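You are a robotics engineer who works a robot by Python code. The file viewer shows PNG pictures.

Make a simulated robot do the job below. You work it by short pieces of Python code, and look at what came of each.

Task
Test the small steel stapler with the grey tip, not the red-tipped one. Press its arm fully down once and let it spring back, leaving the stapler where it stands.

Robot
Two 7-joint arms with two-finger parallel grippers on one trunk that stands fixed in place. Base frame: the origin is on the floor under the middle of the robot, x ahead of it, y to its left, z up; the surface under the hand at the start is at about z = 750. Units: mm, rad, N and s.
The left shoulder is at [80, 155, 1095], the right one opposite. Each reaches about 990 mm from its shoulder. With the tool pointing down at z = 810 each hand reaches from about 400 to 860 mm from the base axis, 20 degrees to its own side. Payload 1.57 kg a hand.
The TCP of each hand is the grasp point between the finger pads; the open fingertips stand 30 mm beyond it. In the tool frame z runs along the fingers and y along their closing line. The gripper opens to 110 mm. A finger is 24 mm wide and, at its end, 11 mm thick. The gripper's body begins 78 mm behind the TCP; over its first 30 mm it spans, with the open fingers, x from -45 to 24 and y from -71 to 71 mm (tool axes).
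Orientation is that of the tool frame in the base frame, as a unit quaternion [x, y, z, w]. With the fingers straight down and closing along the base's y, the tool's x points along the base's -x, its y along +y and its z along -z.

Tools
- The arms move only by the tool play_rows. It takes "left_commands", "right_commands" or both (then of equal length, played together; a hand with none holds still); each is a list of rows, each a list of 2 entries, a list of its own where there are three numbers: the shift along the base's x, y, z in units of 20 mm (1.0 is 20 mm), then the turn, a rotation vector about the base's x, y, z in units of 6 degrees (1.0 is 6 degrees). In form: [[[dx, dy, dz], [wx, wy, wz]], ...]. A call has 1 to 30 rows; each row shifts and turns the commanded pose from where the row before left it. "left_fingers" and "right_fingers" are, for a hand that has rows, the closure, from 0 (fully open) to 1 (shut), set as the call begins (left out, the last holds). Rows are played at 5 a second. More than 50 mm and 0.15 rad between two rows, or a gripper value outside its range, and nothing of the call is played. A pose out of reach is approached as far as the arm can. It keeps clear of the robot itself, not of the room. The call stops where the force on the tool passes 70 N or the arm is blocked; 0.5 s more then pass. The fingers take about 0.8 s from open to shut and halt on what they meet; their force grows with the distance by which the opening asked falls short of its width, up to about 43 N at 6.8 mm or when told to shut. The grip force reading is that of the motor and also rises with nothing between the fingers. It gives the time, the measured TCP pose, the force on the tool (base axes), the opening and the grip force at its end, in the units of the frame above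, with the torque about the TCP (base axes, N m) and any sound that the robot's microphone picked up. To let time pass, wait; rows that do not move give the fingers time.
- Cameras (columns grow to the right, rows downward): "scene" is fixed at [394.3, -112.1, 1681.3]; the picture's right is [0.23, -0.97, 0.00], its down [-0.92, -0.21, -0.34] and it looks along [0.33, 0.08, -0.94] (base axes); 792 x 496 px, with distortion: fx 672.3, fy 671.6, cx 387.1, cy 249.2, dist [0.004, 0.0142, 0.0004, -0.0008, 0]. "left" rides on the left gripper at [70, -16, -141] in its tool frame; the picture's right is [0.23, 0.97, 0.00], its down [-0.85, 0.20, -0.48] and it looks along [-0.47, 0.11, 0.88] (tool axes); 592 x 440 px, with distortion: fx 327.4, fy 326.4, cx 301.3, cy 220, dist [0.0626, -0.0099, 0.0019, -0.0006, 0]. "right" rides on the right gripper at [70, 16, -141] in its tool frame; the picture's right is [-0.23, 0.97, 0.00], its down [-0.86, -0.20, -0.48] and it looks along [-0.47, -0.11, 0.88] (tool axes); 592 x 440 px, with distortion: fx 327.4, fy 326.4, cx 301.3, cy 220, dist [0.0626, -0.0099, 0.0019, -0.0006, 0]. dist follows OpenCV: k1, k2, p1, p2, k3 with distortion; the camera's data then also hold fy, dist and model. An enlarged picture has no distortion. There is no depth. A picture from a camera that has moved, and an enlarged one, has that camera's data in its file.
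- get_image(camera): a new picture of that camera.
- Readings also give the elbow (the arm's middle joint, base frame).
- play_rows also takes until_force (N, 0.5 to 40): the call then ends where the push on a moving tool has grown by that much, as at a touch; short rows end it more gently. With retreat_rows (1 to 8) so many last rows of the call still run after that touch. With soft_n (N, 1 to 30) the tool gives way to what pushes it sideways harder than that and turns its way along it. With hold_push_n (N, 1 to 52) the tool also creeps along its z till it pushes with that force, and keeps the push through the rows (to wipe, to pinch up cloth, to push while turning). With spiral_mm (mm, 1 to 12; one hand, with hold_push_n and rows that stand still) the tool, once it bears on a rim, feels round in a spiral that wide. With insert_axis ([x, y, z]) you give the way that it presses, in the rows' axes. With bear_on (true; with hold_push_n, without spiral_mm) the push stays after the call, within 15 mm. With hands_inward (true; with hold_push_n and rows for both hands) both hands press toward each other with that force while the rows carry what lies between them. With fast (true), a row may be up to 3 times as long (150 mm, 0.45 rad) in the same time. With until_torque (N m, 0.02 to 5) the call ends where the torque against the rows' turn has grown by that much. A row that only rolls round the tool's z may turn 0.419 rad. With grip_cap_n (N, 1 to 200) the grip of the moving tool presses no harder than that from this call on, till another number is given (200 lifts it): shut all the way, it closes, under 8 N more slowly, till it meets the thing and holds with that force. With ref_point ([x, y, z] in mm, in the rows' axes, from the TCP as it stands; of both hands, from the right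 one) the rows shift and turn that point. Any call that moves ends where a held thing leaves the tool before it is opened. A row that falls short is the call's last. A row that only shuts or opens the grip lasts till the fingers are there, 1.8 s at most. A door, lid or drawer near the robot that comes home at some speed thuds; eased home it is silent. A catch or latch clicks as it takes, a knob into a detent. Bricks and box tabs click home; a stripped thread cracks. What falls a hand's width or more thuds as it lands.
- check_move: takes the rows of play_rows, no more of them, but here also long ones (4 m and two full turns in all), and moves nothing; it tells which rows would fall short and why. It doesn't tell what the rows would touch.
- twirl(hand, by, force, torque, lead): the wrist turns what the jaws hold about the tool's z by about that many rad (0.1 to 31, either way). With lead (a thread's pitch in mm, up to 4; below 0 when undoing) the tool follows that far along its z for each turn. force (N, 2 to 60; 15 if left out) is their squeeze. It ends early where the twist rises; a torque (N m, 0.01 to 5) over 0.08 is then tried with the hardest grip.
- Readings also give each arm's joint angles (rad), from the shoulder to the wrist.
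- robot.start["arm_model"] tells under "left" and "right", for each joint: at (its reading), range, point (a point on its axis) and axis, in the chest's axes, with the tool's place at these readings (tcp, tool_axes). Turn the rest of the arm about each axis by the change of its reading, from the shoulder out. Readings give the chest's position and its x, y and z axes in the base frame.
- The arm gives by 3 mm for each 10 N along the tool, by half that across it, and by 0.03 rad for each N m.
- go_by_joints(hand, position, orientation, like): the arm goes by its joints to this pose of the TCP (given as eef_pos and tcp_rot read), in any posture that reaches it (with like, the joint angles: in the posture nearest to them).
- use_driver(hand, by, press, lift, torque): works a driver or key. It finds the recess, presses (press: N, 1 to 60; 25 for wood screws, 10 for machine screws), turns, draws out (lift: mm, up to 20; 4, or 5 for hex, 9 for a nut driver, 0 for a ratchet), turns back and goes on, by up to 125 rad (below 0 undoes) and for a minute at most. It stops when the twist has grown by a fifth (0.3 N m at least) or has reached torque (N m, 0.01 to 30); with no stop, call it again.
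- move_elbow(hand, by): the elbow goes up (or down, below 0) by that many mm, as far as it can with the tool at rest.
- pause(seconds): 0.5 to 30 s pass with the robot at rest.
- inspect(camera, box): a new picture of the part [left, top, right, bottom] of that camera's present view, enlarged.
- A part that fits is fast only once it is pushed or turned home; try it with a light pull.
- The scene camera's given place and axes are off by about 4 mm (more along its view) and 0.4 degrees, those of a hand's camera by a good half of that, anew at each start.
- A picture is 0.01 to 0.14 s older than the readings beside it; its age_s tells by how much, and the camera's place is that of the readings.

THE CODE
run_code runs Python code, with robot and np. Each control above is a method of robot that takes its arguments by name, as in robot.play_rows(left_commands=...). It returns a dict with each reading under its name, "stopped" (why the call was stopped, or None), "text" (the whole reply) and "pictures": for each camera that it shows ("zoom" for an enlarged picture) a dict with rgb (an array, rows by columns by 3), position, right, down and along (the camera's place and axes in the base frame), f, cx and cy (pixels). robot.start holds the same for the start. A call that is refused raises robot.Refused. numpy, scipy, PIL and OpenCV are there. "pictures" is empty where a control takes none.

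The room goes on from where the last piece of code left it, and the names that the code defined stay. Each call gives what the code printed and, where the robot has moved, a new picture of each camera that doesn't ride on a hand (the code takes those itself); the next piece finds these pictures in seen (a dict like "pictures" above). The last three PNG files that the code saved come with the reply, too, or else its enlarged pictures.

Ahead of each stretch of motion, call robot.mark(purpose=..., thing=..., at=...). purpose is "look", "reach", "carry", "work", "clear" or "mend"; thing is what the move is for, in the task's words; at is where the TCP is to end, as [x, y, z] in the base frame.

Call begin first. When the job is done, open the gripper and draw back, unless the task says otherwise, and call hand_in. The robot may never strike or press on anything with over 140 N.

Request:
begin()

```text
The code runs in /workdir/runs/start0.
t: 0.0
left_eef_pos: [584.2, 190.9, 1123.1]
left_tcp_rot: [0.0, 1.0, 0.001, 0.0]
left_wrist_force: [0.2, 0.2, 0.1]
left_wrist_torque: [0.0, -0.01, -0.03]
left_finger_gap: 109.9
left_gripper_force: 0.2
left_joint angles: [-0.096, 0.323, -0.106, 1.6, -0.134, 1.22, 0.04]
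left_elbow: [241.7, 201.0, 1453.9]
right_eef_pos: [609.4, -310.2, 1123.4]
right_tcp_rot: [0.0, 1.0, 0.0, 0.0]
right_wrist_force: [-0.1, 0.1, -0.3]
right_wrist_torque: [-0.01, 0.01, -0.02]
right_finger_gap: 109.8
right_gripper_force: 0.1
right_joint angles: [0.173, 0.405, -0.045, 1.422, -0.143, 1.279, -0.176]
right_elbow: [265.9, -242.7, 1431.6]
chest position: [83.6, -1.0, 1094.1]
chest axes: [[1.0, -0.0002, -0.0033], [0.0002, 1.0, 0.0003], [0.0033, -0.0003, 1.0]]
at 0 s; pictures: scene
```

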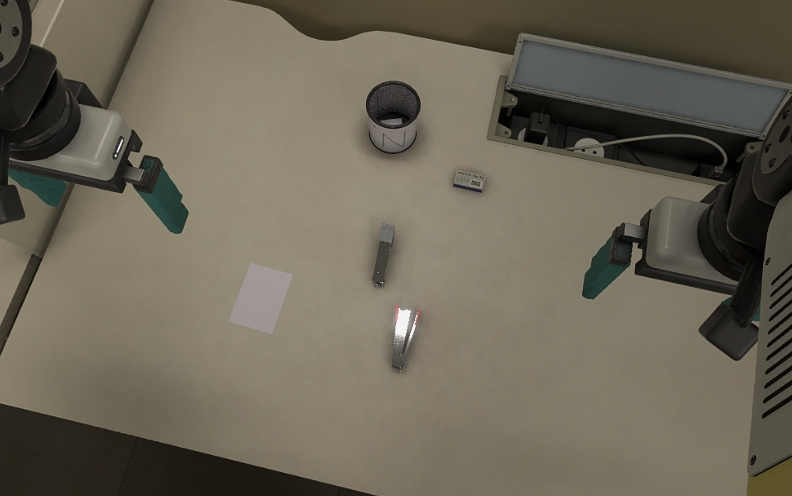

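```python
r=robot.inspect(camera="scene", box=[330,205,450,385])
from PIL import Image
z=r['pictures']['zoom']
print({k:v for k,v in z.items() if k!='rgb'}, z['rgb'].shape)
Image.fromarray(z['rgb']).save('z1.png')
r=robot.inspect(camera="scene", box=[345,215,425,295])
z2=r['pictures']['zoom']
print({k:v for k,v in z2.items() if k!='rgb'}, z2['rgb'].shape)
Image.fromarray(z2['rgb']).save('z2.png')
print(robot.start.keys())
print({k:v for k,v in robot.start['pictures']['scene'].items() if k!='rgb'})
```

```text
{'position': array([ 394.3, -112.1, 1681.3]), 'right': array([ 0.225 , -0.9744,  0.    ]), 'down': array([-0.9161, -0.2115, -0.3406]), 'along': array([ 0.3318,  0.0766, -0.9402]), 'f': 1858.9, 'cx': 387.9, 'cy': 122.4, 'age_s': 0.081} (498, 792, 3)
{'position': array([ 394.3, -112.1, 1681.3]), 'right': array([ 0.225 , -0.9744,  0.    ]), 'down': array([-0.9161, -0.2115, -0.3406]), 'along': array([ 0.3318,  0.0766, -0.9402]), 'f': 4181.6, 'cx': 408.8, 'cy': 213.0, 'age_s': 0.081} (498, 792, 3)
dict_keys(['stopped', 'text', 't', 'left_eef_pos', 'left_tcp_rot', 'left_wrist_force', 'left_wrist_torque', 'left_finger_gap', 'left_gripper_force', 'left_joint angles', 'left_elbow', 'right_eef_pos', 'right_tcp_rot', 'right_wrist_force', 'right_wrist_torque', 'right_finger_gap', 'right_gripper_force', 'right_joint angles', 'right_elbow', 'chest position', 'chest axes', 'pictures', 'arm_model'])
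{'position': array([ 394.3, -112.1, 1681.3]), 'right': array([ 0.225 , -0.9744,  0.    ]), 'down': array([-0.9161, -0.2115, -0.3406]), 'along': array([ 0.3318,  0.0766, -0.9402]), 'f': 672.3, 'cx': 387.1, 'cy': 249.2, 'fy': 671.6, 'dist': array([ 0.004 ,  0.0142,  0.0004, -0.0008,  0.    ]), 'model': 'radial', 'age_s': 0.081}
at 0 s; pictures: z1.png, z2.png
```

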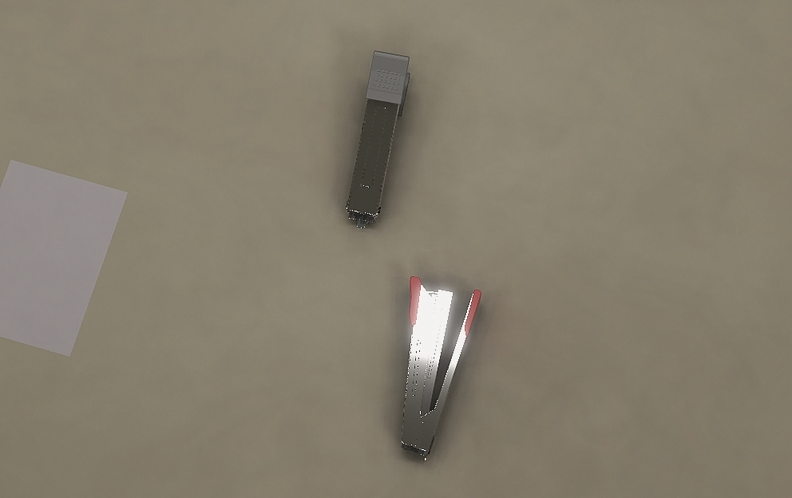

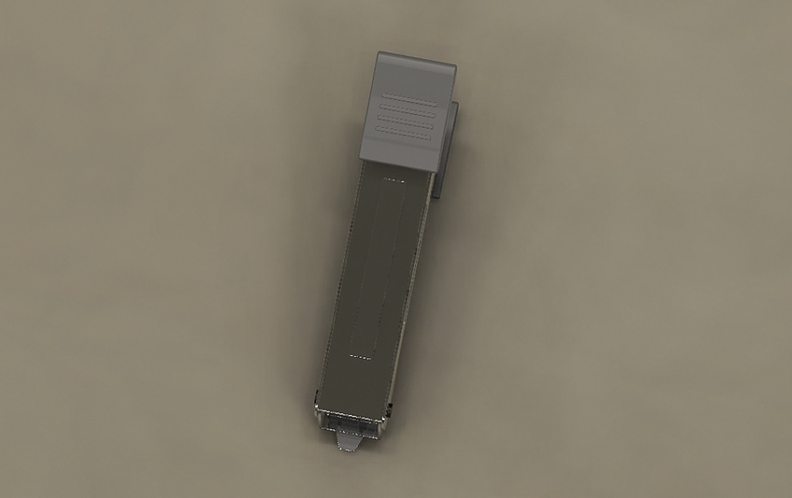

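```python
def ray(p,u,v):
    import cv2
    if 'dist' in p:
        K=np.array([[p['f'],0,p['cx']],[0,p.get('fy',p['f']),p['cy']],[0,0,1]])
        x,y=cv2.undistortPoints(np.array([[[u,v]]],float),K,np.array(p['dist']))[0,0]
    else:
        x,y=(u-p['cx'])/p['f'],(v-p['cy'])/p['f']
    d=np.array(p['right'])*x+np.array(p['down'])*y+np.array(p['along'])
    return np.array(p['position'],float),d/np.linalg.norm(d)
def onz(p,u,v,z):
    o,d=ray(p,u,v); return o+d*(z-o[2])/d[2]
def proj(p,P):
    import cv2
    d=np.array(P,float)-p['position']
    c=np.array([d@p['right'],d@p['down'],d@p['along']])
    K=np.array([[p['f'],0,p['cx']],[0,p.get('fy',p['f']),p['cy']],[0,0,1]])
    return cv2.projectPoints(c[None],np.zeros(3),np.zeros(3),K,np.array(p.get('dist',np.zeros(5))))[0][0,0]
for n,(u,v) in dict(tipL=(379,52),tipR=(457,65),capL=(360,158),capR=(440,172),rearL=(316,408),rearR=(387,420),tab=(347,450),baseR1=(459,103),baseR2=(442,197)).items():
    print(n,[onz(z2,u,v,zz).round(1) for zz in (750,770,790)])
for n,(u,v) in dict(r1=(415,277),r2=(478,290),r3=(402,445),r4=(430,455)).items():
    print(n,onz(z,u,v,765).round(1))
L0=robot.get_image(camera='left')['pictures']['left']
R0=robot.get_image(camera='right')['pictures']['right']
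Image.fromarray(L0['rgb']).save('l.png');Image.fromarray(R0['rgb']).save('r.png')
print({k:v for k,v in L0.items() if k!='rgb'})
print({k:v for k,v in R0.items() if k!='rgb'})
```

```text
tipL [array([761.4, -20. , 750. ]), array([753.5, -22. , 770. ]), array([745.7, -24. , 790. ])]
tipR [array([762.4, -39. , 750. ]), array([754.5, -40.6, 770. ]), array([746.6, -42.1, 790. ])]
capL [array([733.9, -21.8, 750. ]), array([726.6, -23.7, 770. ]), array([719.3, -25.7, 790. ])]
capR [array([734.7, -41.1, 750. ]), array([727.4, -42.6, 770. ]), array([720.1, -44.2, 790. ])]
rearL [array([671., -26., 750.]), array([665.1, -27.9, 770. ]), array([659.1, -29.7, 790. ])]
rearR [array([671.9, -42.8, 750. ]), array([665.9, -44.3, 770. ]), array([660. , -45.8, 790. ])]
tab [array([662.7, -35.4, 750. ]), array([657. , -37.1, 770. ]), array([651.2, -38.7, 790. ])]
baseR1 [array([752.9, -41.6, 750. ]), array([745.2, -43.1, 770. ]), array([737.5, -44.7, 790. ])]
baseR2 [array([728.7, -43. , 750. ]), array([721.5, -44.5, 770. ]), array([714.3, -46. , 790. ])]
r1 [639.2 -69.7 765. ]
r2 [ 639.8 -102.4  765. ]
r3 [554.3 -82.3 765. ]
r4 [552.6 -96.8 765. ]
{'position': array([ 514.5,  175.1, 1265.6]), 'right': array([-0.2282,  0.9736,  0.0012]), 'down': array([0.8549, 0.1997, 0.4789]), 'along': array([ 0.4659,  0.1103, -0.8779]), 'f': 327.4, 'cx': 301.3, 'cy': 220.0, 'fy': 326.4, 'dist': array([ 0.0626, -0.0099,  0.0019, -0.0006,  0.    ]), 'model': 'radial', 'age_s': 0.033}
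{'position': array([ 537.4, -294.4, 1264.9]), 'right': array([ 2.268e-01,  9.739e-01, -5.000e-04]), 'down': array([ 0.8546, -0.1988,  0.4797]), 'along': array([ 0.4671, -0.1092, -0.8774]), 'f': 327.4, 'cx': 301.3, 'cy': 220.0, 'fy': 326.4, 'dist': array([ 0.0626, -0.0099,  0.0019, -0.0006,  0.    ]), 'model': 'radial', 'age_s': 0.019}
at 0 s; pictures: l.png, r.png
```

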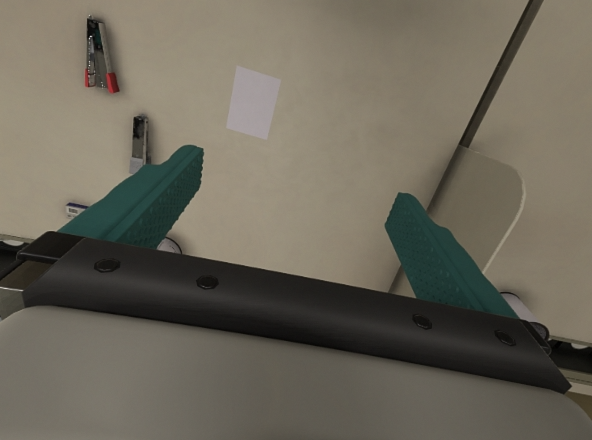

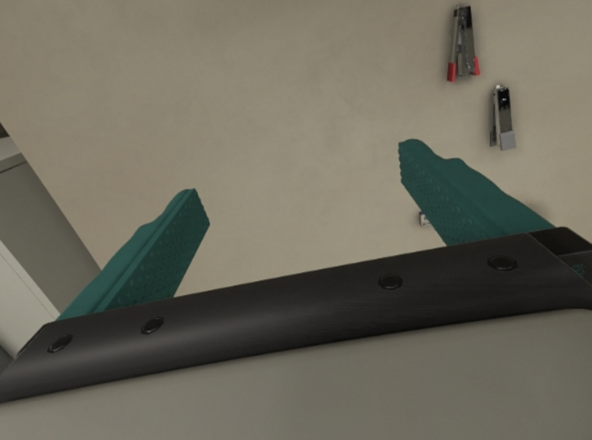

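```python
Lz=robot.inspect(camera='left',box=[95,105,185,180])['pictures']['zoom']
Rz=robot.inspect(camera='right',box=[455,78,550,158])['pictures']['zoom']
Image.fromarray(Lz['rgb']).save('l.png');Image.fromarray(Rz['rgb']).save('r.png')
print({k:v for k,v in Lz.items() if k!='rgb'})
print({k:v for k,v in Rz.items() if k!='rgb'})
```

```text
{'position': array([ 514.5,  175.1, 1265.6]), 'right': array([-0.2282,  0.9736,  0.0012]), 'down': array([0.8549, 0.1997, 0.4789]), 'along': array([ 0.4659,  0.1103, -0.8779]), 'f': 1952.2, 'cx': 1238.5, 'cy': 679.3, 'age_s': 0.033}
{'position': array([ 537.4, -294.4, 1264.9]), 'right': array([ 2.268e-01,  9.739e-01, -5.000e-04]), 'down': array([ 0.8546, -0.1988,  0.4797]), 'along': array([ 0.4671, -0.1092, -0.8774]), 'f': 1837.3, 'cx': -803.5, 'cy': 784.2, 'age_s': 0.019}
at 0 s; pictures: l.png, r.png
```

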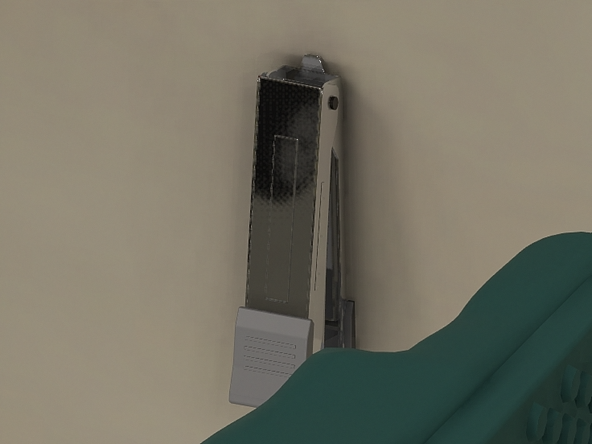

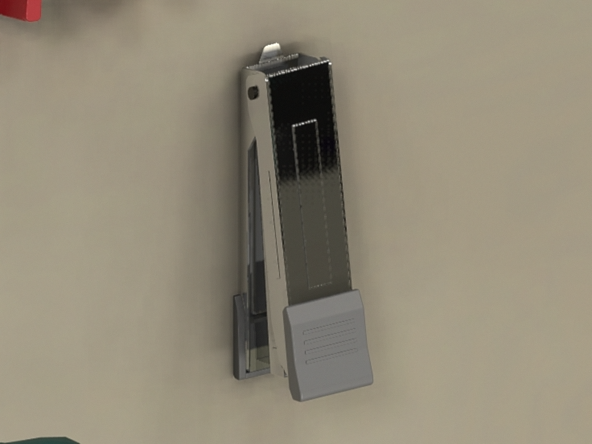

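```python
def tri(obs):
    A=np.zeros((3,3));b=np.zeros(3);rs=[]
    for p,u,v in obs:
        o,d=ray(p,u,v);M=np.eye(3)-np.outer(d,d);A+=M;b+=M@o;rs.append((o,M))
    X=np.linalg.solve(A,b)
    return X.round(1),[round(float(np.linalg.norm(M@(X-o))),1) for o,M in rs]
pts=dict(
 tipP=[(z2,379,52),(Rz,373,383)],
 tipM=[(z2,457,65),(Rz,299,401),(Lz,230,402)],
 capP=[(z2,360,158),(Rz,358,290),(Lz,312,320)],
 capM=[(z2,440,172),(Rz,288,307),(Lz,239,307)],
 rearP=[(z2,317,405),(Rz,329,61),(Lz,322,88)],
 rearM=[(z2,385,420),(Rz,268,76),(Lz,259,77)],
 tab=[(z2,347,450),(Rz,272,44),(Lz,312,55)],
 baseM_front=[(z2,459,103),(Rz,235,378)],
 baseM_rear=[(z2,442,197),(Rz,234,296)],
 rib=[(z2,406,116),(Rz,331,345),(Lz,269,356)],
)
for k,o in pts.items():
    print(k,tri(o), tri(o[1:])if len(o)==3 else '')
```

```text
tipP (array([745.1, -23.8, 788.5]), [1.1, 1.1]) 
tipM (array([748.9, -40.2, 782.9]), [1.5, 2.0, 1.5]) (array([748.5, -39.3, 783. ]), [1.5, 1.5])
capP (array([724.4, -22.7, 775.3]), [1.6, 1.9, 1.7]) (array([724.1, -21.7, 775.4]), [1.6, 1.6])
capM (array([724.8, -41.1, 775.8]), [2.1, 2.2, 1.8]) (array([724.5, -39.9, 776.1]), [1.7, 1.7])
rearP (array([667.5, -26. , 761.6]), [1.4, 2.4, 1.7]) (array([667.1, -25.3, 761.6]), [2.0, 2.0])
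rearM (array([667.8, -41.6, 761.9]), [1.7, 2.6, 2.3]) (array([667.5, -40.6, 762. ]), [2.3, 2.3])
tab (array([663.1, -33.9, 748.4]), [1.4, 2.4, 2.3]) (array([662.9, -33.1, 748.5]), [2.3, 2.3])
baseM_front (array([750.3, -41.8, 753.1]), [1.4, 1.4]) 
baseM_rear (array([725.9, -43.3, 753.9]), [1.3, 1.3]) 
rib (array([735.3, -31.4, 780.2]), [1.3, 1.3, 1.2]) (array([735.2, -30.6, 780.3]), [1.0, 1.0])
at 0 s; pictures: none, as the robot has not moved
```

```python
a=robot.inspect(camera='scene',box=[570,210,670,320])['pictures']['zoom']
b=robot.inspect(camera='right',box=[380,125,500,245])['pictures']['zoom']
Image.fromarray(a['rgb']).save('a.png');Image.fromarray(b['rgb']).save('b.png')
S=robot.start['pictures']['scene']
print('cup',onz(S,392,140,750),onz(S,393,102,850),'box',onz(S,468,182,760))
st=np.array(robot.start['right_eef_pos']);goal=np.array([734,-31.3,850.])
d=(goal-st)/20
print(robot.check_move(right_commands=[[list(d),[0,0,0]],[[0,0,-3],[0,0,0]]])['text'])
```

```text
cup [902.05771994  -2.77331571 750.        ] [907.7325865   -2.25471574 850.        ] box [ 852.42567516 -131.95032381  760.        ]
every row is in reach
at 0 s; pictures: scene, a.png, b.png
```

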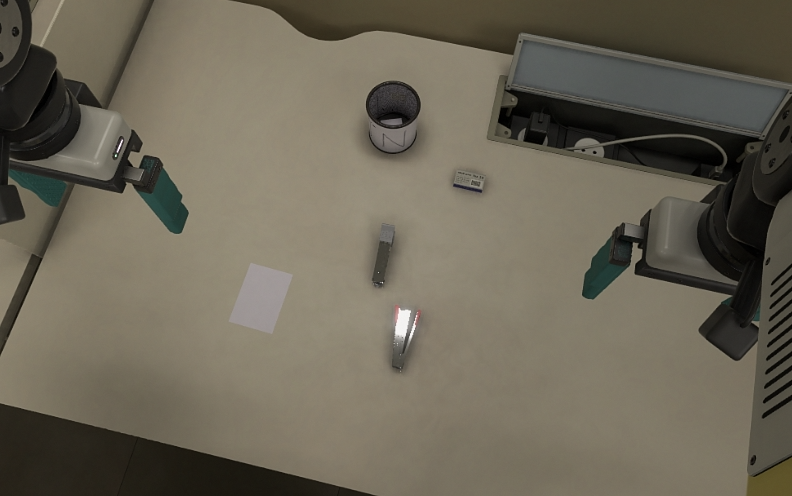

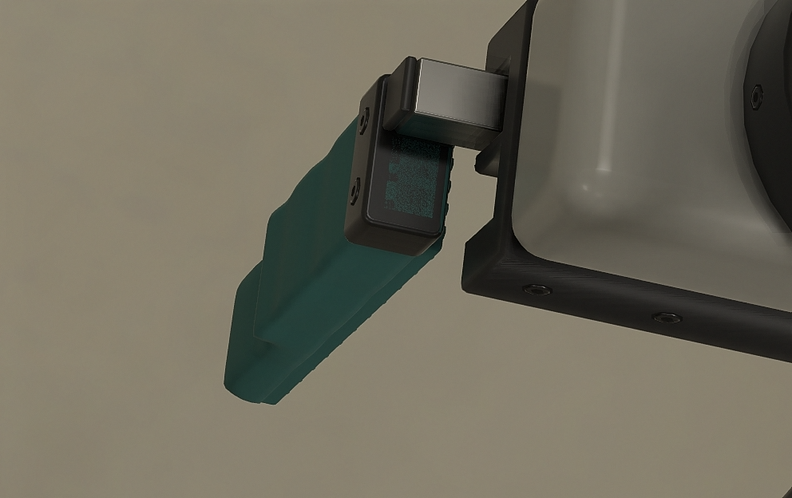

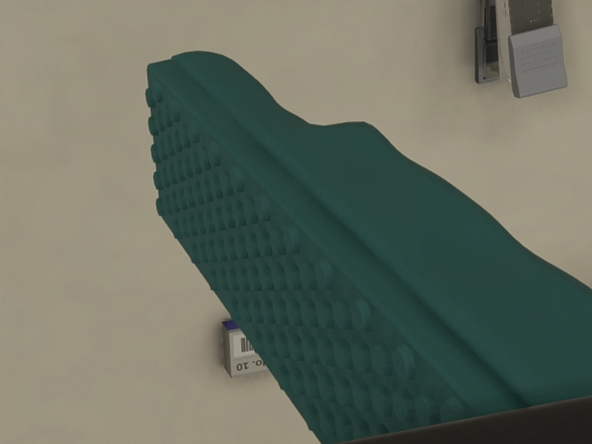

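```python
def rows_bezier(P0,P1,P2,n):
    t=np.linspace(0,1,n+1); s=3*t**2-2*t**3
    pts=[(1-u)**2*P0+2*u*(1-u)*P1+u**2*P2 for u in s]
    return [[[float(x) for x in (pts[i+1]-pts[i])/20],[0,0,0]] for i in range(n)]
goal=np.array([733.,-31.3,845.])
rows=rows_bezier(st,np.array([722.,-55.,990.]),goal,16)
print(max(np.linalg.norm(r[0])*20 for r in rows))
robot.mark(purpose='reach',thing='small steel stapler with the grey tip',at=list(goal))
r=robot.play_rows(right_commands=rows,right_fingers=1.0)
print(r['text'])
R1=robot.get_image(camera='right')['pictures']['right']
Image.fromarray(R1['rgb']).save('r.png')
```

```text
42.2687747696224
t: 3.6
left_eef_pos: [584.6, 193.2, 1122.8]
left_tcp_rot: [0.0, 1.0, 0.001, 0.0]
left_wrist_force: [-0.4, 0.6, 0.4]
left_wrist_torque: [0.0, -0.03, 0.0]
left_finger_gap: 109.9
left_gripper_force: 0.1
left_joint angles: [-0.096, 0.323, -0.106, 1.6, -0.134, 1.22, 0.04]
left_elbow: [241.0, 199.6, 1452.0]
right_eef_pos: [732.6, -30.8, 844.2]
right_tcp_rot: [0.0, 1.0, 0.0, 0.0]
right_wrist_force: [-0.1, 0.3, -0.5]
right_wrist_torque: [0.01, 0.02, 0.0]
right_finger_gap: 0.0
right_gripper_force: 31.1
right_joint angles: [-0.195, 1.061, -0.019, 1.169, -0.173, 0.946, 0.29]
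right_elbow: [433.3, -112.7, 1264.0]
right joints allow a turn about the tool's z of: [3.316, -3.665]
chest position: [84.2, 0.6, 1094.4]
chest axes: [[1.0, 0.0, -0.0038], [0.0, 1.0, -0.0004], [0.0038, 0.0004, 1.0]]
at 4 s; pictures: scene, r.png
```

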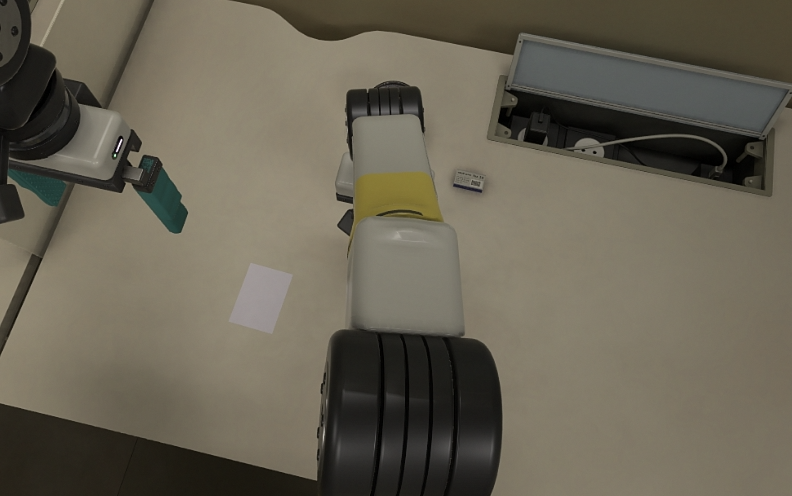

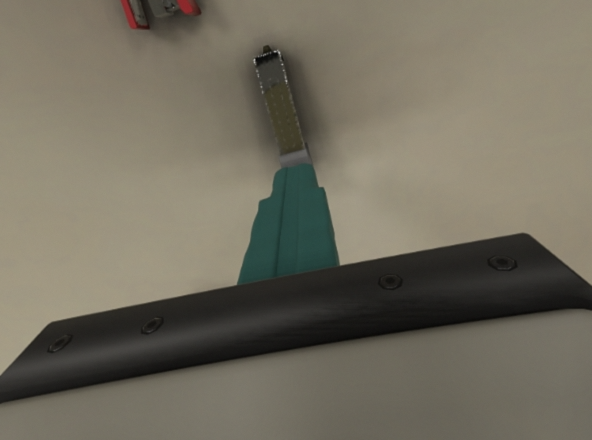

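```python
R1z=robot.inspect(camera='right',box=[200,35,390,200])['pictures']['zoom']
L1z=robot.inspect(camera='left',box=[80,90,230,200])['pictures']['zoom']
Image.fromarray(R1z['rgb']).save('r.png');Image.fromarray(L1z['rgb']).save('l.png')
for k,o in pts.items():
    X=tri(o)[0];print(k,X,proj(R1z,X).round(0),proj(L1z,X).round(0))
T=np.array(r['right_eef_pos'])
for dx in(-12,12):
  for dy in (-11,0,11):
    print(dx,dy,proj(R1z,T+[dx,dy,-30]).round(0),proj(L1z,T+[dx,dy,-30]).round(0))
```

```text
tipP [745.1 -23.8 788.5] [355. 409.] [221. 337.]
tipM [748.9 -40.2 782.9] [292. 428.] [184. 332.]
capP [724.4 -22.7 775.3] [339. 309.] [240. 275.]
capM [724.8 -41.1 775.8] [265. 328.] [189. 266.]
rearP [667.5 -26.  761.6] [269.  52.] [247. 116.]
rearM [667.8 -41.6 761.9] [202.  71.] [203. 107.]
tab [663.1 -33.9 748.4] [234.  38.] [240.  92.]
baseM_front [750.3 -41.8 753.1] [290. 390.] [214. 308.]
baseM_rear [725.9 -43.3 753.9] [262. 308.] [209. 250.]
rib [735.3 -31.4 780.2] [314. 366.] [210. 301.]
-12 -11 [248. 369.] [137. 288.]
-12 0 [301. 357.] [169. 295.]
-12 11 [355. 345.] [202. 301.]
12 -11 [277. 472.] [139. 350.]
12 0 [327. 461.] [171. 357.]
12 11 [378. 450.] [202. 363.]
at 4 s; pictures: r.png, l.png
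```

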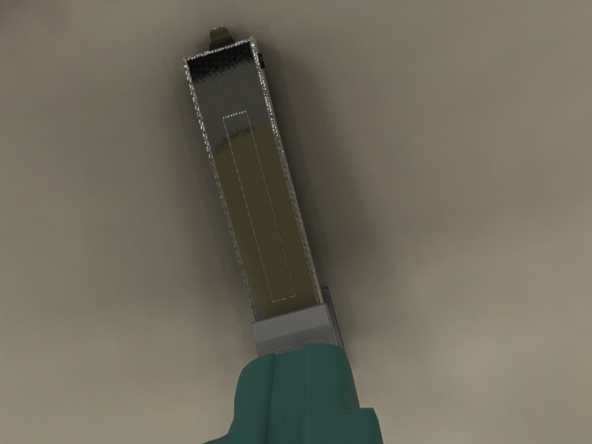

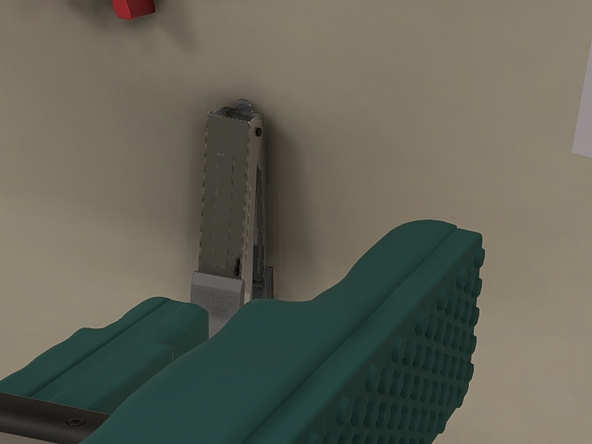

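```python
def R(dx,dy,dz): return [[dx/20,dy/20,dz/20],[0,0,0]]
robot.mark(purpose='work',thing='arm of the small steel stapler with the grey tip',at=[736,-31.5,797])
rows=[R(-0.2,-0.1,-5)]*6+[R(0,0,-2)]+[R(0.7,0,-2.5)]*2+[R(0.55,0,-2.5)]*2
r=robot.play_rows(right_commands=rows,until_force=20)
def show(r):
    print(r['stopped']); print('\n'.join(l for l in r['text'].split('\n') if not l.startswith(('left_','chest'))))
show(r)
R2z=robot.inspect(camera='right',box=[200,15,390,200])['pictures']['zoom']
L2z=robot.inspect(camera='left',box=[100,105,190,180])['pictures']['zoom']
Image.fromarray(R2z['rgb']).save('r.png');Image.fromarray(L2z['rgb']).save('l.png')
```

```text
None
t: 6.2
right_eef_pos: [733.2, -30.6, 803.9]
right_tcp_rot: [0.0, 1.0, 0.0, 0.001]
right_wrist_force: [-0.2, 0.0, 4.3]
right_wrist_torque: [-0.01, -0.05, 0.0]
right_finger_gap: 0.0
right_gripper_force: 32.2
right_joint angles: [-0.187, 1.126, -0.023, 1.155, -0.175, 0.89, 0.29]
right_elbow: [443.7, -110.6, 1238.9]
right joints allow a turn about the tool's z of: [3.316, -3.665]
at 6 s; pictures: scene, r.png, l.png
```

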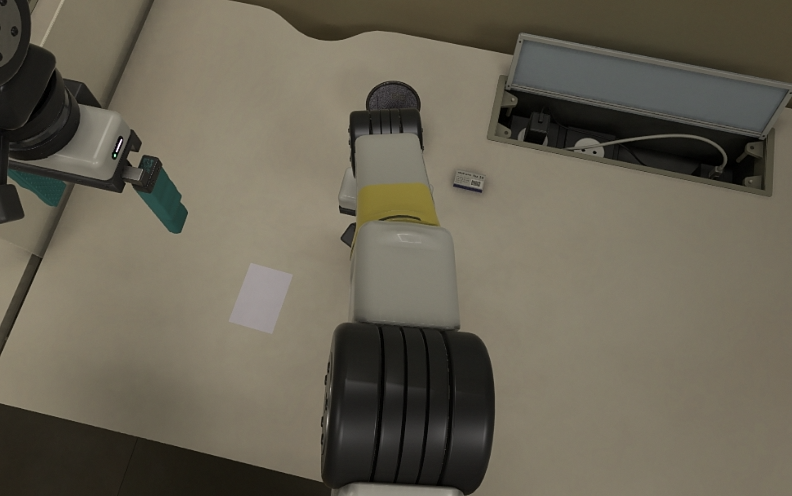

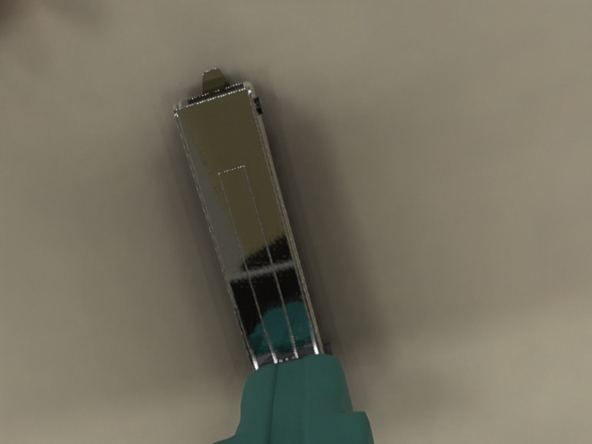

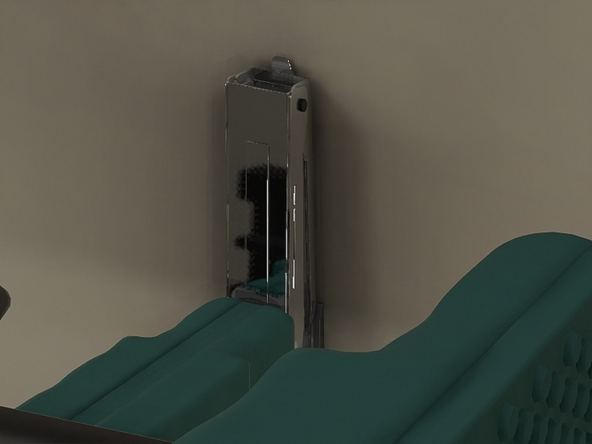

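```python
rows=[R(0.4,0,-2)]*3+[R(0.1,0,-2)]*7
r=robot.play_rows(right_commands=rows,until_force=28)
show(r)
R3z=robot.inspect(camera='right',box=[200,15,390,200])['pictures']['zoom']
L3z=robot.inspect(camera='left',box=[100,105,190,180])['pictures']['zoom']
Image.fromarray(R3z['rgb']).save('r.png');Image.fromarray(L3z['rgb']).save('l.png')
```

```text
stopped in row 10 (right hand): the force on the tool changed by as much as was asked; the commanded pose now lies on the row's line, as far along as the tool got
t: 8.9
right_eef_pos: [737.1, -31.0, 801.1]
right_tcp_rot: [0.002, 1.0, 0.002, 0.003]
right_wrist_force: [2.1, 1.2, 6.2]
right_wrist_torque: [0.0, -0.13, 0.01]
right_finger_gap: 0.0
right_gripper_force: 31.5
right_joint angles: [-0.185, 1.14, -0.023, 1.138, -0.175, 0.888, 0.288]
right_elbow: [445.4, -110.6, 1234.7]
right joints allow a turn about the tool's z of: [3.316, -3.665]
stopped in row 10 (right hand): the force on the tool changed by as much as was asked; the commanded pose now lies on the row's line, as far along as the tool got
at 9 s; pictures: scene, r.png, l.png
```

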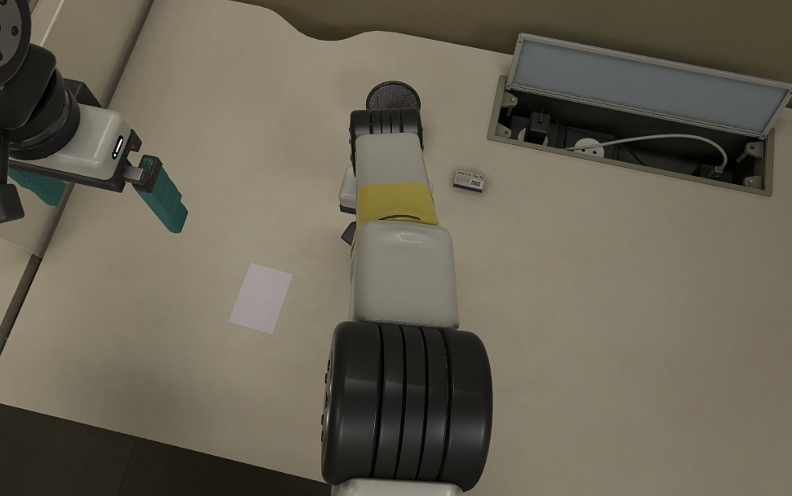

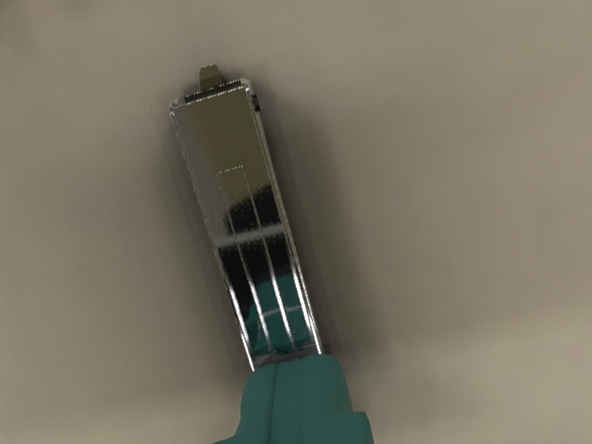

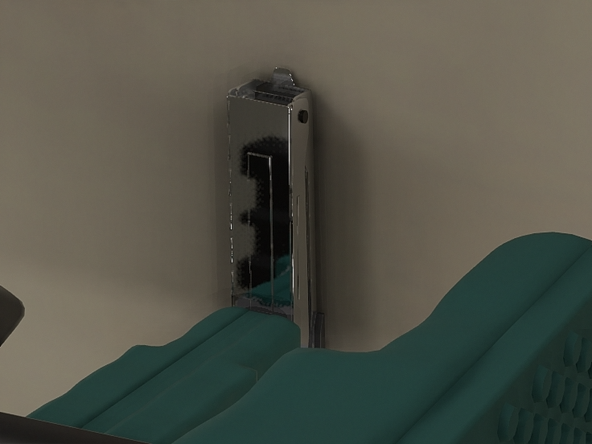

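```python
a=robot.inspect(camera='left',box=[50,10,160,100])['pictures']['zoom']
b=robot.inspect(camera='left',box=[120,130,170,175])['pictures']['zoom']
Image.fromarray(a['rgb']).resize((1184,880),Image.LANCZOS).save('a.png')
g=(255*(b['rgb']/255.)**0.6).astype(np.uint8)
Image.fromarray(g).save('b.png')
Image.fromarray(z['rgb'][260:480,370:510]).resize((700,1100),Image.LANCZOS).save('c.png')
print(a['position'],a['f'],a['cx'],a['cy'])
print(Lz['position'],L2z['position'],L3z['position'])
```

```text
[ 516.   176.9 1264.3] 1646.7 1249.5 1029.7
[ 514.5  175.1 1265.6] [ 515.8  176.8 1264.4] [ 516.   176.9 1264.3]
at 9 s; pictures: a.png, b.png, c.png
```

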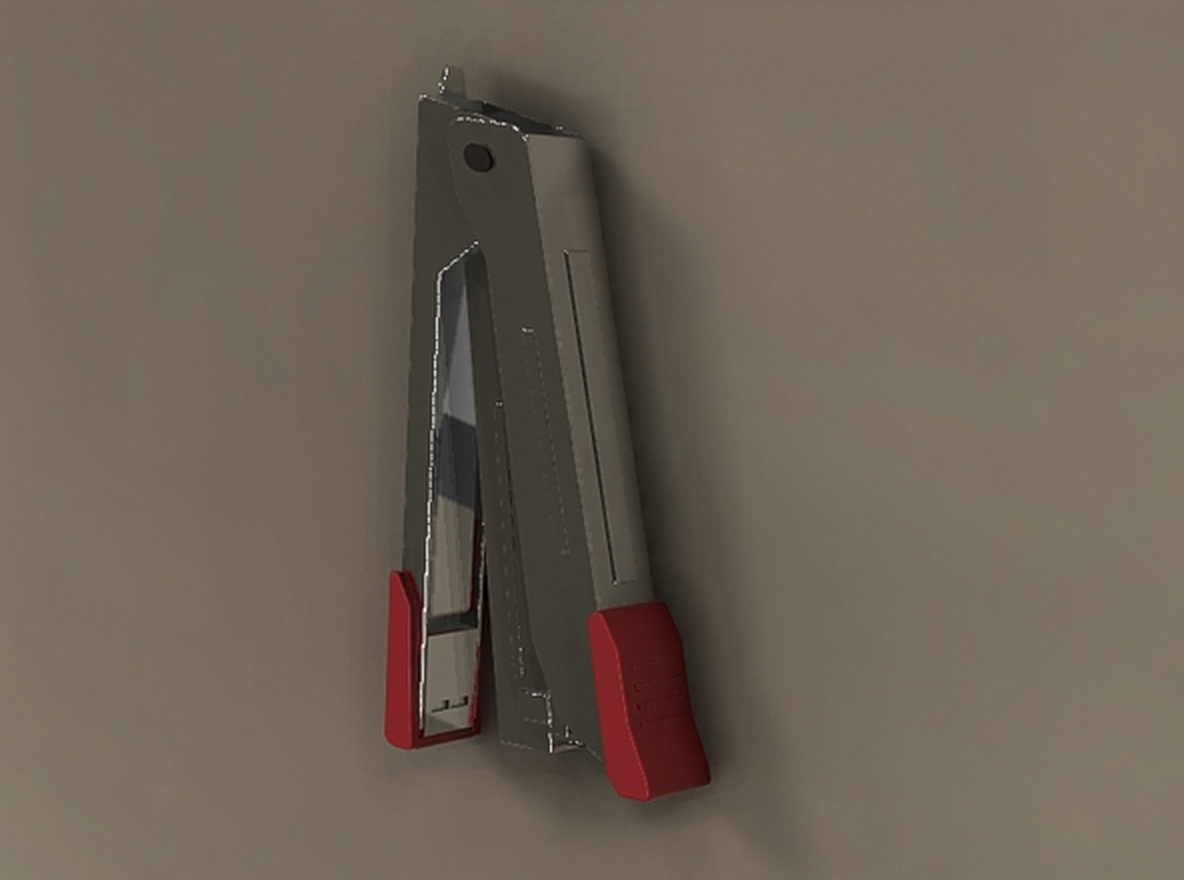

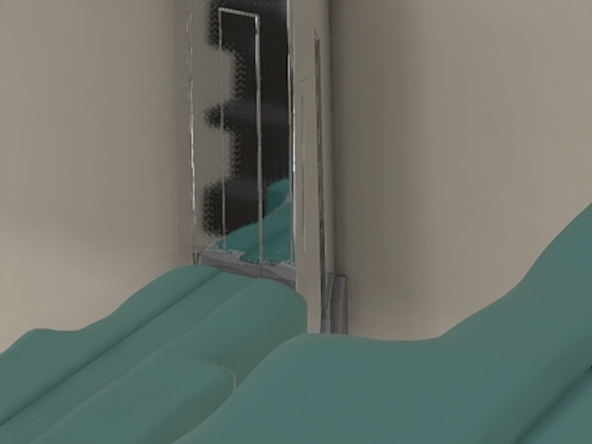

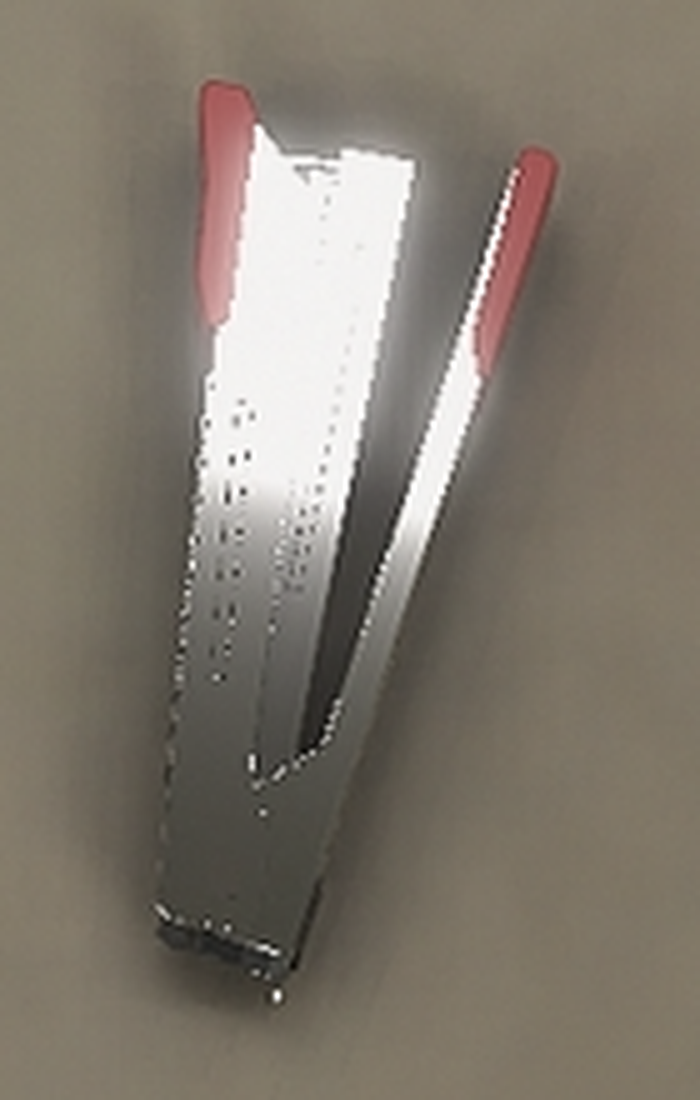

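```python
rows=[R(0,0,-3.25)]*4+[R(0,0,0)]*2
r=robot.play_rows(right_commands=rows)
show(r)
b=robot.inspect(camera='left',box=[120,130,170,175])['pictures']['zoom']
Image.fromarray((255*(b['rgb']/255.)**0.6).astype(np.uint8)).save('b.png')
L4z=robot.inspect(camera='left',box=[100,105,190,180])['pictures']['zoom']
R4z=robot.inspect(camera='right',box=[200,15,390,200])['pictures']['zoom']
Image.fromarray(R4z['rgb']).save('r.png');Image.fromarray(L4z['rgb']).save('l.png')
```

```text
None
t: 10.4
right_eef_pos: [737.1, -30.2, 798.5]
right_tcp_rot: [0.0, 1.0, 0.0, 0.003]
right_wrist_force: [-1.6, -0.9, 26.5]
right_mean force: [-2.71, -0.62, 26.61]
right_wrist_torque: [-0.06, 0.07, 0.03]
right_finger_gap: 0.0
right_gripper_force: 31.8
right_joint angles: [-0.185, 1.15, -0.024, 1.127, -0.175, 0.89, 0.286]
right_elbow: [446.9, -109.8, 1228.0]
right joints allow a turn about the tool's z of: [3.316, -3.665]
at 10 s; pictures: scene, b.png, r.png, l.png
```

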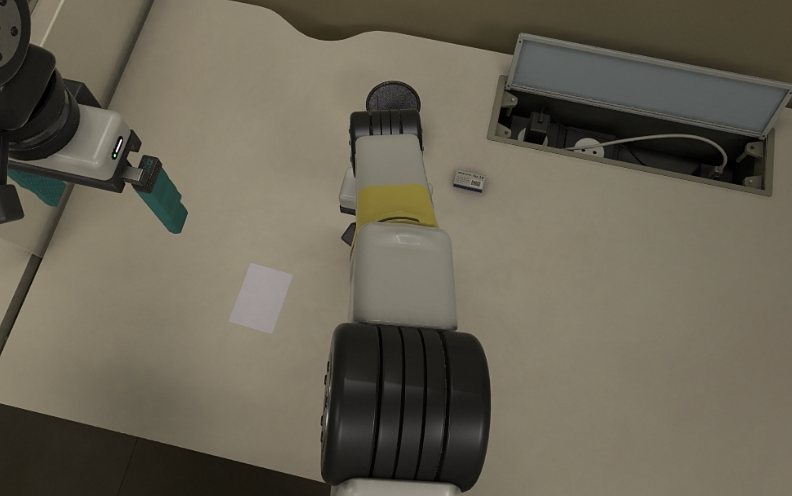

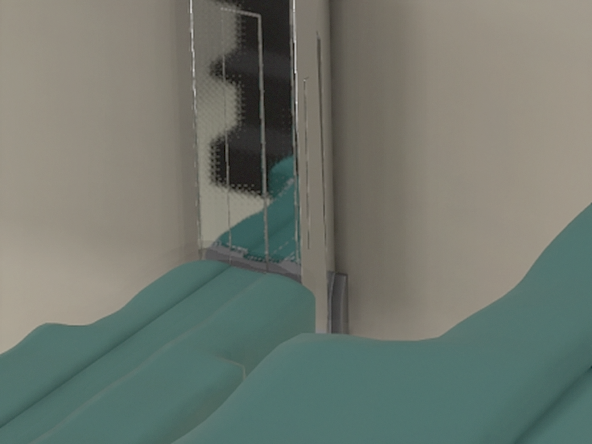

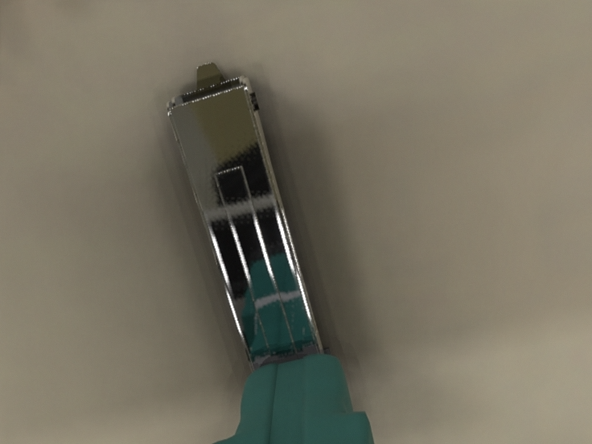

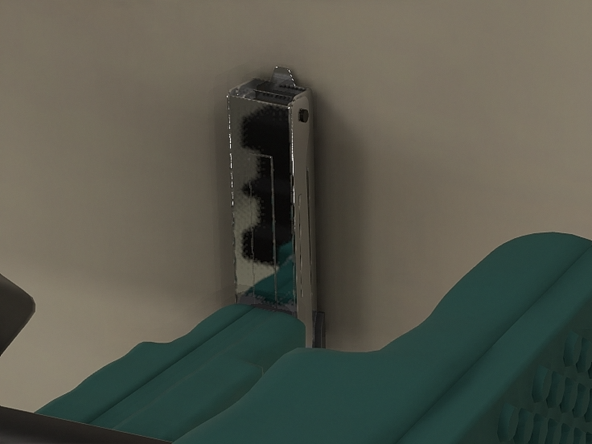

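```python
rows=[R(0,0,-3.3)]*3+[R(0,0,0)]*2
r=robot.play_rows(right_commands=rows)
show(r)
b2=robot.inspect(camera='left',box=[120,130,170,175])['pictures']['zoom']
Image.fromarray((255*(b2['rgb']/255.)**0.6).astype(np.uint8)).save('b.png')
R5z=robot.inspect(camera='right',box=[200,15,390,200])['pictures']['zoom']
Image.fromarray(R5z['rgb']).save('r.png')
```

```text
None
t: 11.5
right_eef_pos: [737.4, -30.0, 798.2]
right_tcp_rot: [0.0, 1.0, 0.0, 0.003]
right_wrist_force: [-7.3, -2.5, 48.7]
right_mean force: [-6.8, -1.69, 47.7]
right_wrist_torque: [-0.1, 0.3, -0.02]
right_finger_gap: 0.0
right_gripper_force: 31.7
right_joint angles: [-0.185, 1.157, -0.024, 1.115, -0.173, 0.897, 0.286]
right_elbow: [446.3, -108.7, 1228.4]
right joints allow a turn about the tool's z of: [3.316, -3.665]
at 12 s; pictures: scene, b.png, r.png
```

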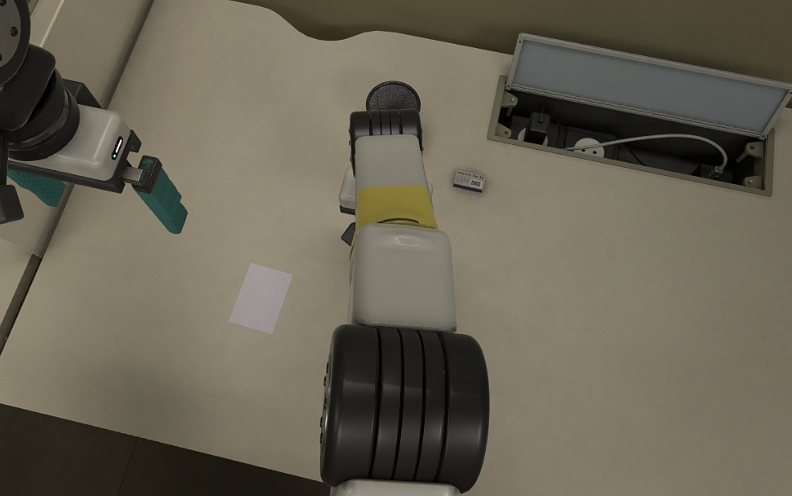

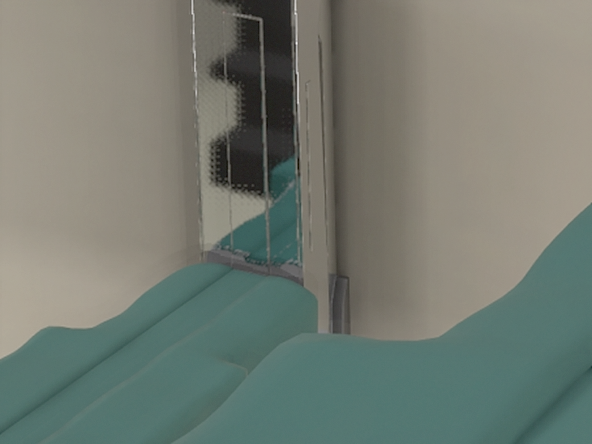

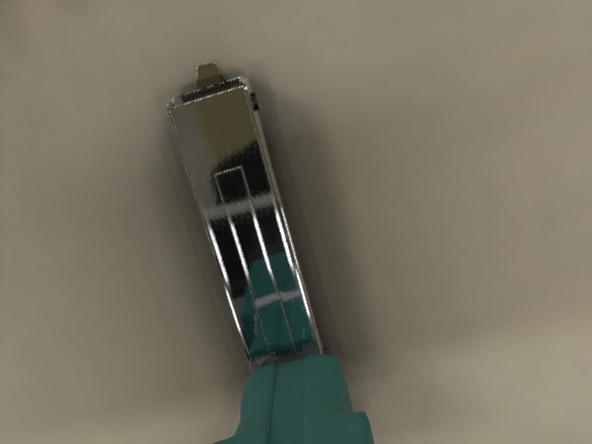

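```python
robot.mark(purpose='clear',thing='small steel stapler with the grey tip',at=[650,-220,990])
rows=[R(0,0,7)]*3+[R(-1,0,4.5)]*4+[R(0,0,8),R(0,0,12),R(0,0,14)]
r=robot.play_rows(right_commands=rows)
show(r)
p=np.array(r['right_eef_pos'])
rows=rows_bezier(p,p+np.array([-10,-20,100.]),np.array([650,-220,990.]),12)
r=robot.play_rows(right_commands=rows,right_fingers=0.0)
show(r)
f1=robot.inspect(camera="scene", box=[330,205,450,385])['pictures']['zoom']
f2=robot.inspect(camera="scene", box=[345,215,425,295])['pictures']['zoom']
f3=robot.inspect(camera='left',box=[95,105,185,180])['pictures']['zoom']
for n,f in (('f1',f1),('f2',f2),('f3',f3)): Image.fromarray(f['rgb']).save(n+'.png')
```

```text
None
t: 14.5
right_eef_pos: [731.3, -30.0, 849.5]
right_tcp_rot: [0.001, 1.0, 0.001, 0.001]
right_wrist_force: [0.2, 0.0, 0.0]
right_wrist_torque: [-0.02, 0.0, -0.01]
right_finger_gap: 0.0
right_gripper_force: 31.9
right_joint angles: [-0.199, 1.047, -0.024, 1.183, -0.168, 0.942, 0.288]
right_elbow: [433.1, -111.8, 1267.1]
right joints allow a turn about the tool's z of: [3.316, -3.665]
None
t: 17.3
right_eef_pos: [649.1, -222.3, 990.0]
right_tcp_rot: [0.0, 1.0, 0.001, 0.001]
right_wrist_force: [0.3, 0.4, -0.7]
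right_wrist_torque: [0.0, -0.01, 0.04]
right_finger_gap: 109.7
right_gripper_force: 0.1
right_joint angles: [0.052, 0.595, -0.038, 1.543, -0.162, 0.993, 0.003]
right_elbow: [326.7, -216.9, 1390.1]
right joints allow a turn about the tool's z of: [3.84, -3.491]
at 17 s; pictures: scene, f1.png, f2.png, f3.png
```

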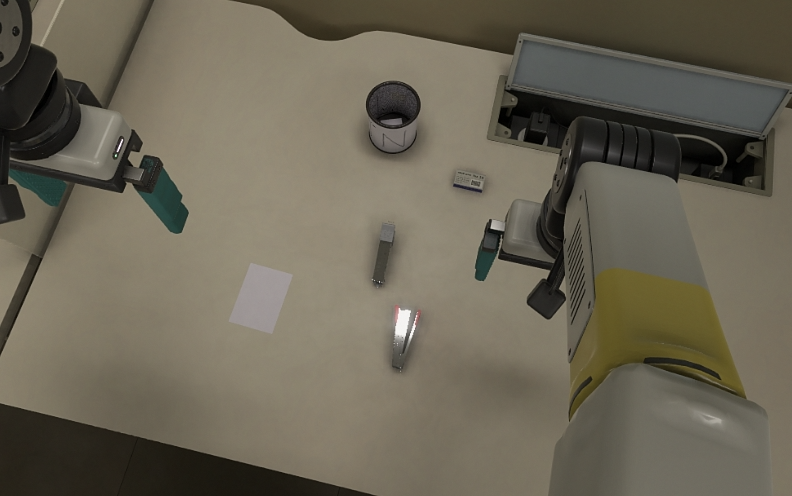

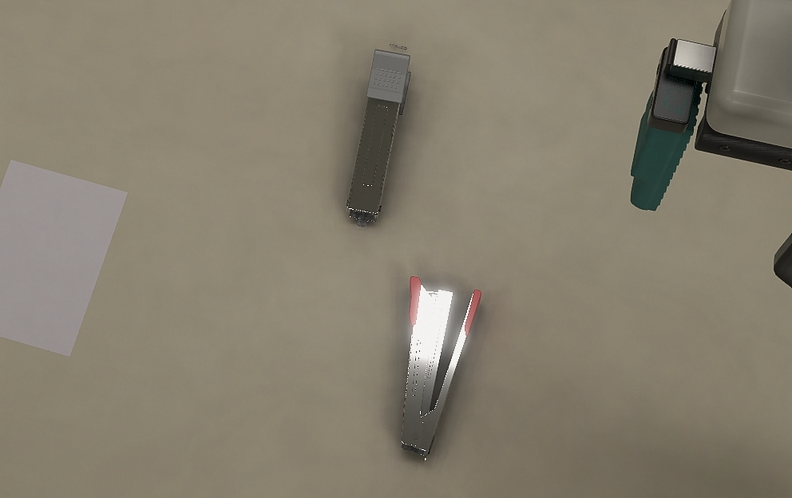

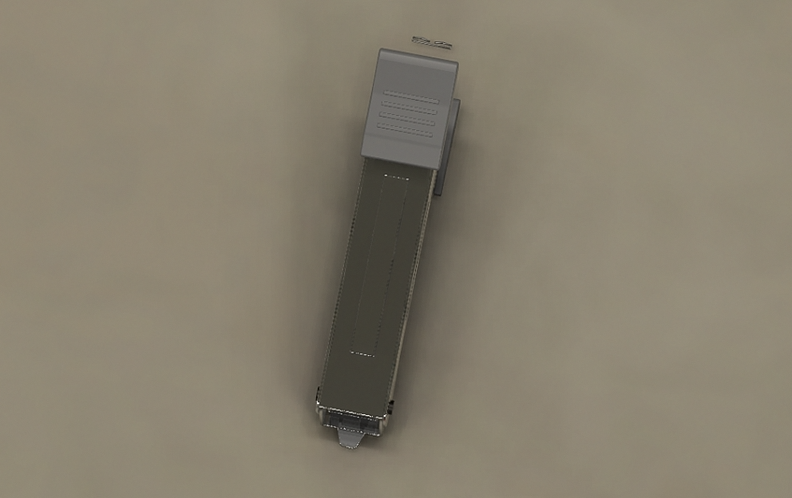

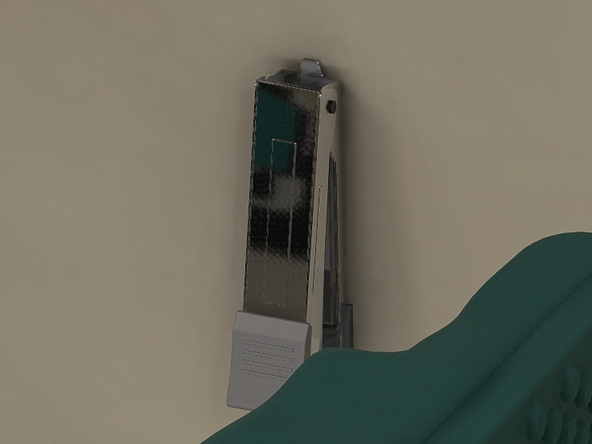

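```python
g=robot.inspect(camera='right',box=[0,0,592,440])['pictures']['zoom']
Rn=robot.get_image(camera='right')['pictures']['right']
u,v=proj(Rn,onz(f2,432,43,750)); print(u,v,onz(f2,432,43,750))
Image.fromarray(Rn['rgb']).save('r.png')
Image.fromarray(f2['rgb'][15:95,370:490]).resize((960,640),Image.LANCZOS).save('s.png')
```

```text
478.0132493709812 175.88267184903304 [766.56913427 -31.88159858 750.        ]
at 17 s; pictures: r.png, s.png
```

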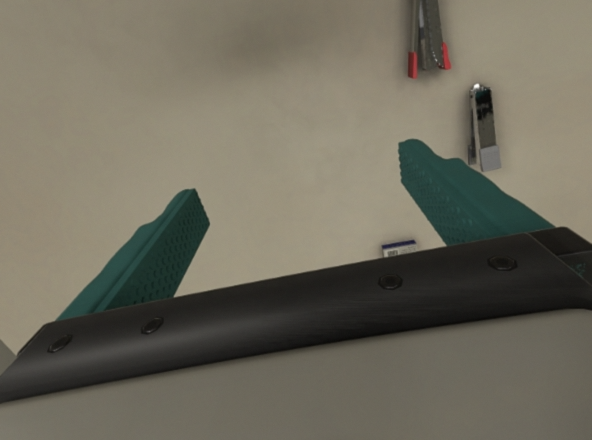

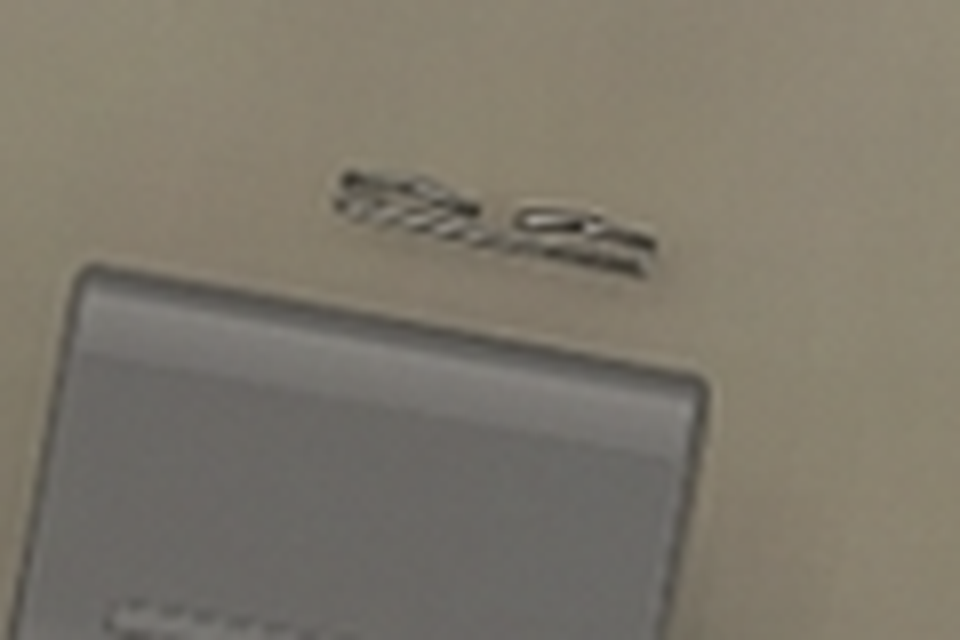

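Request:
hand_in()

```text
Handed in.
```

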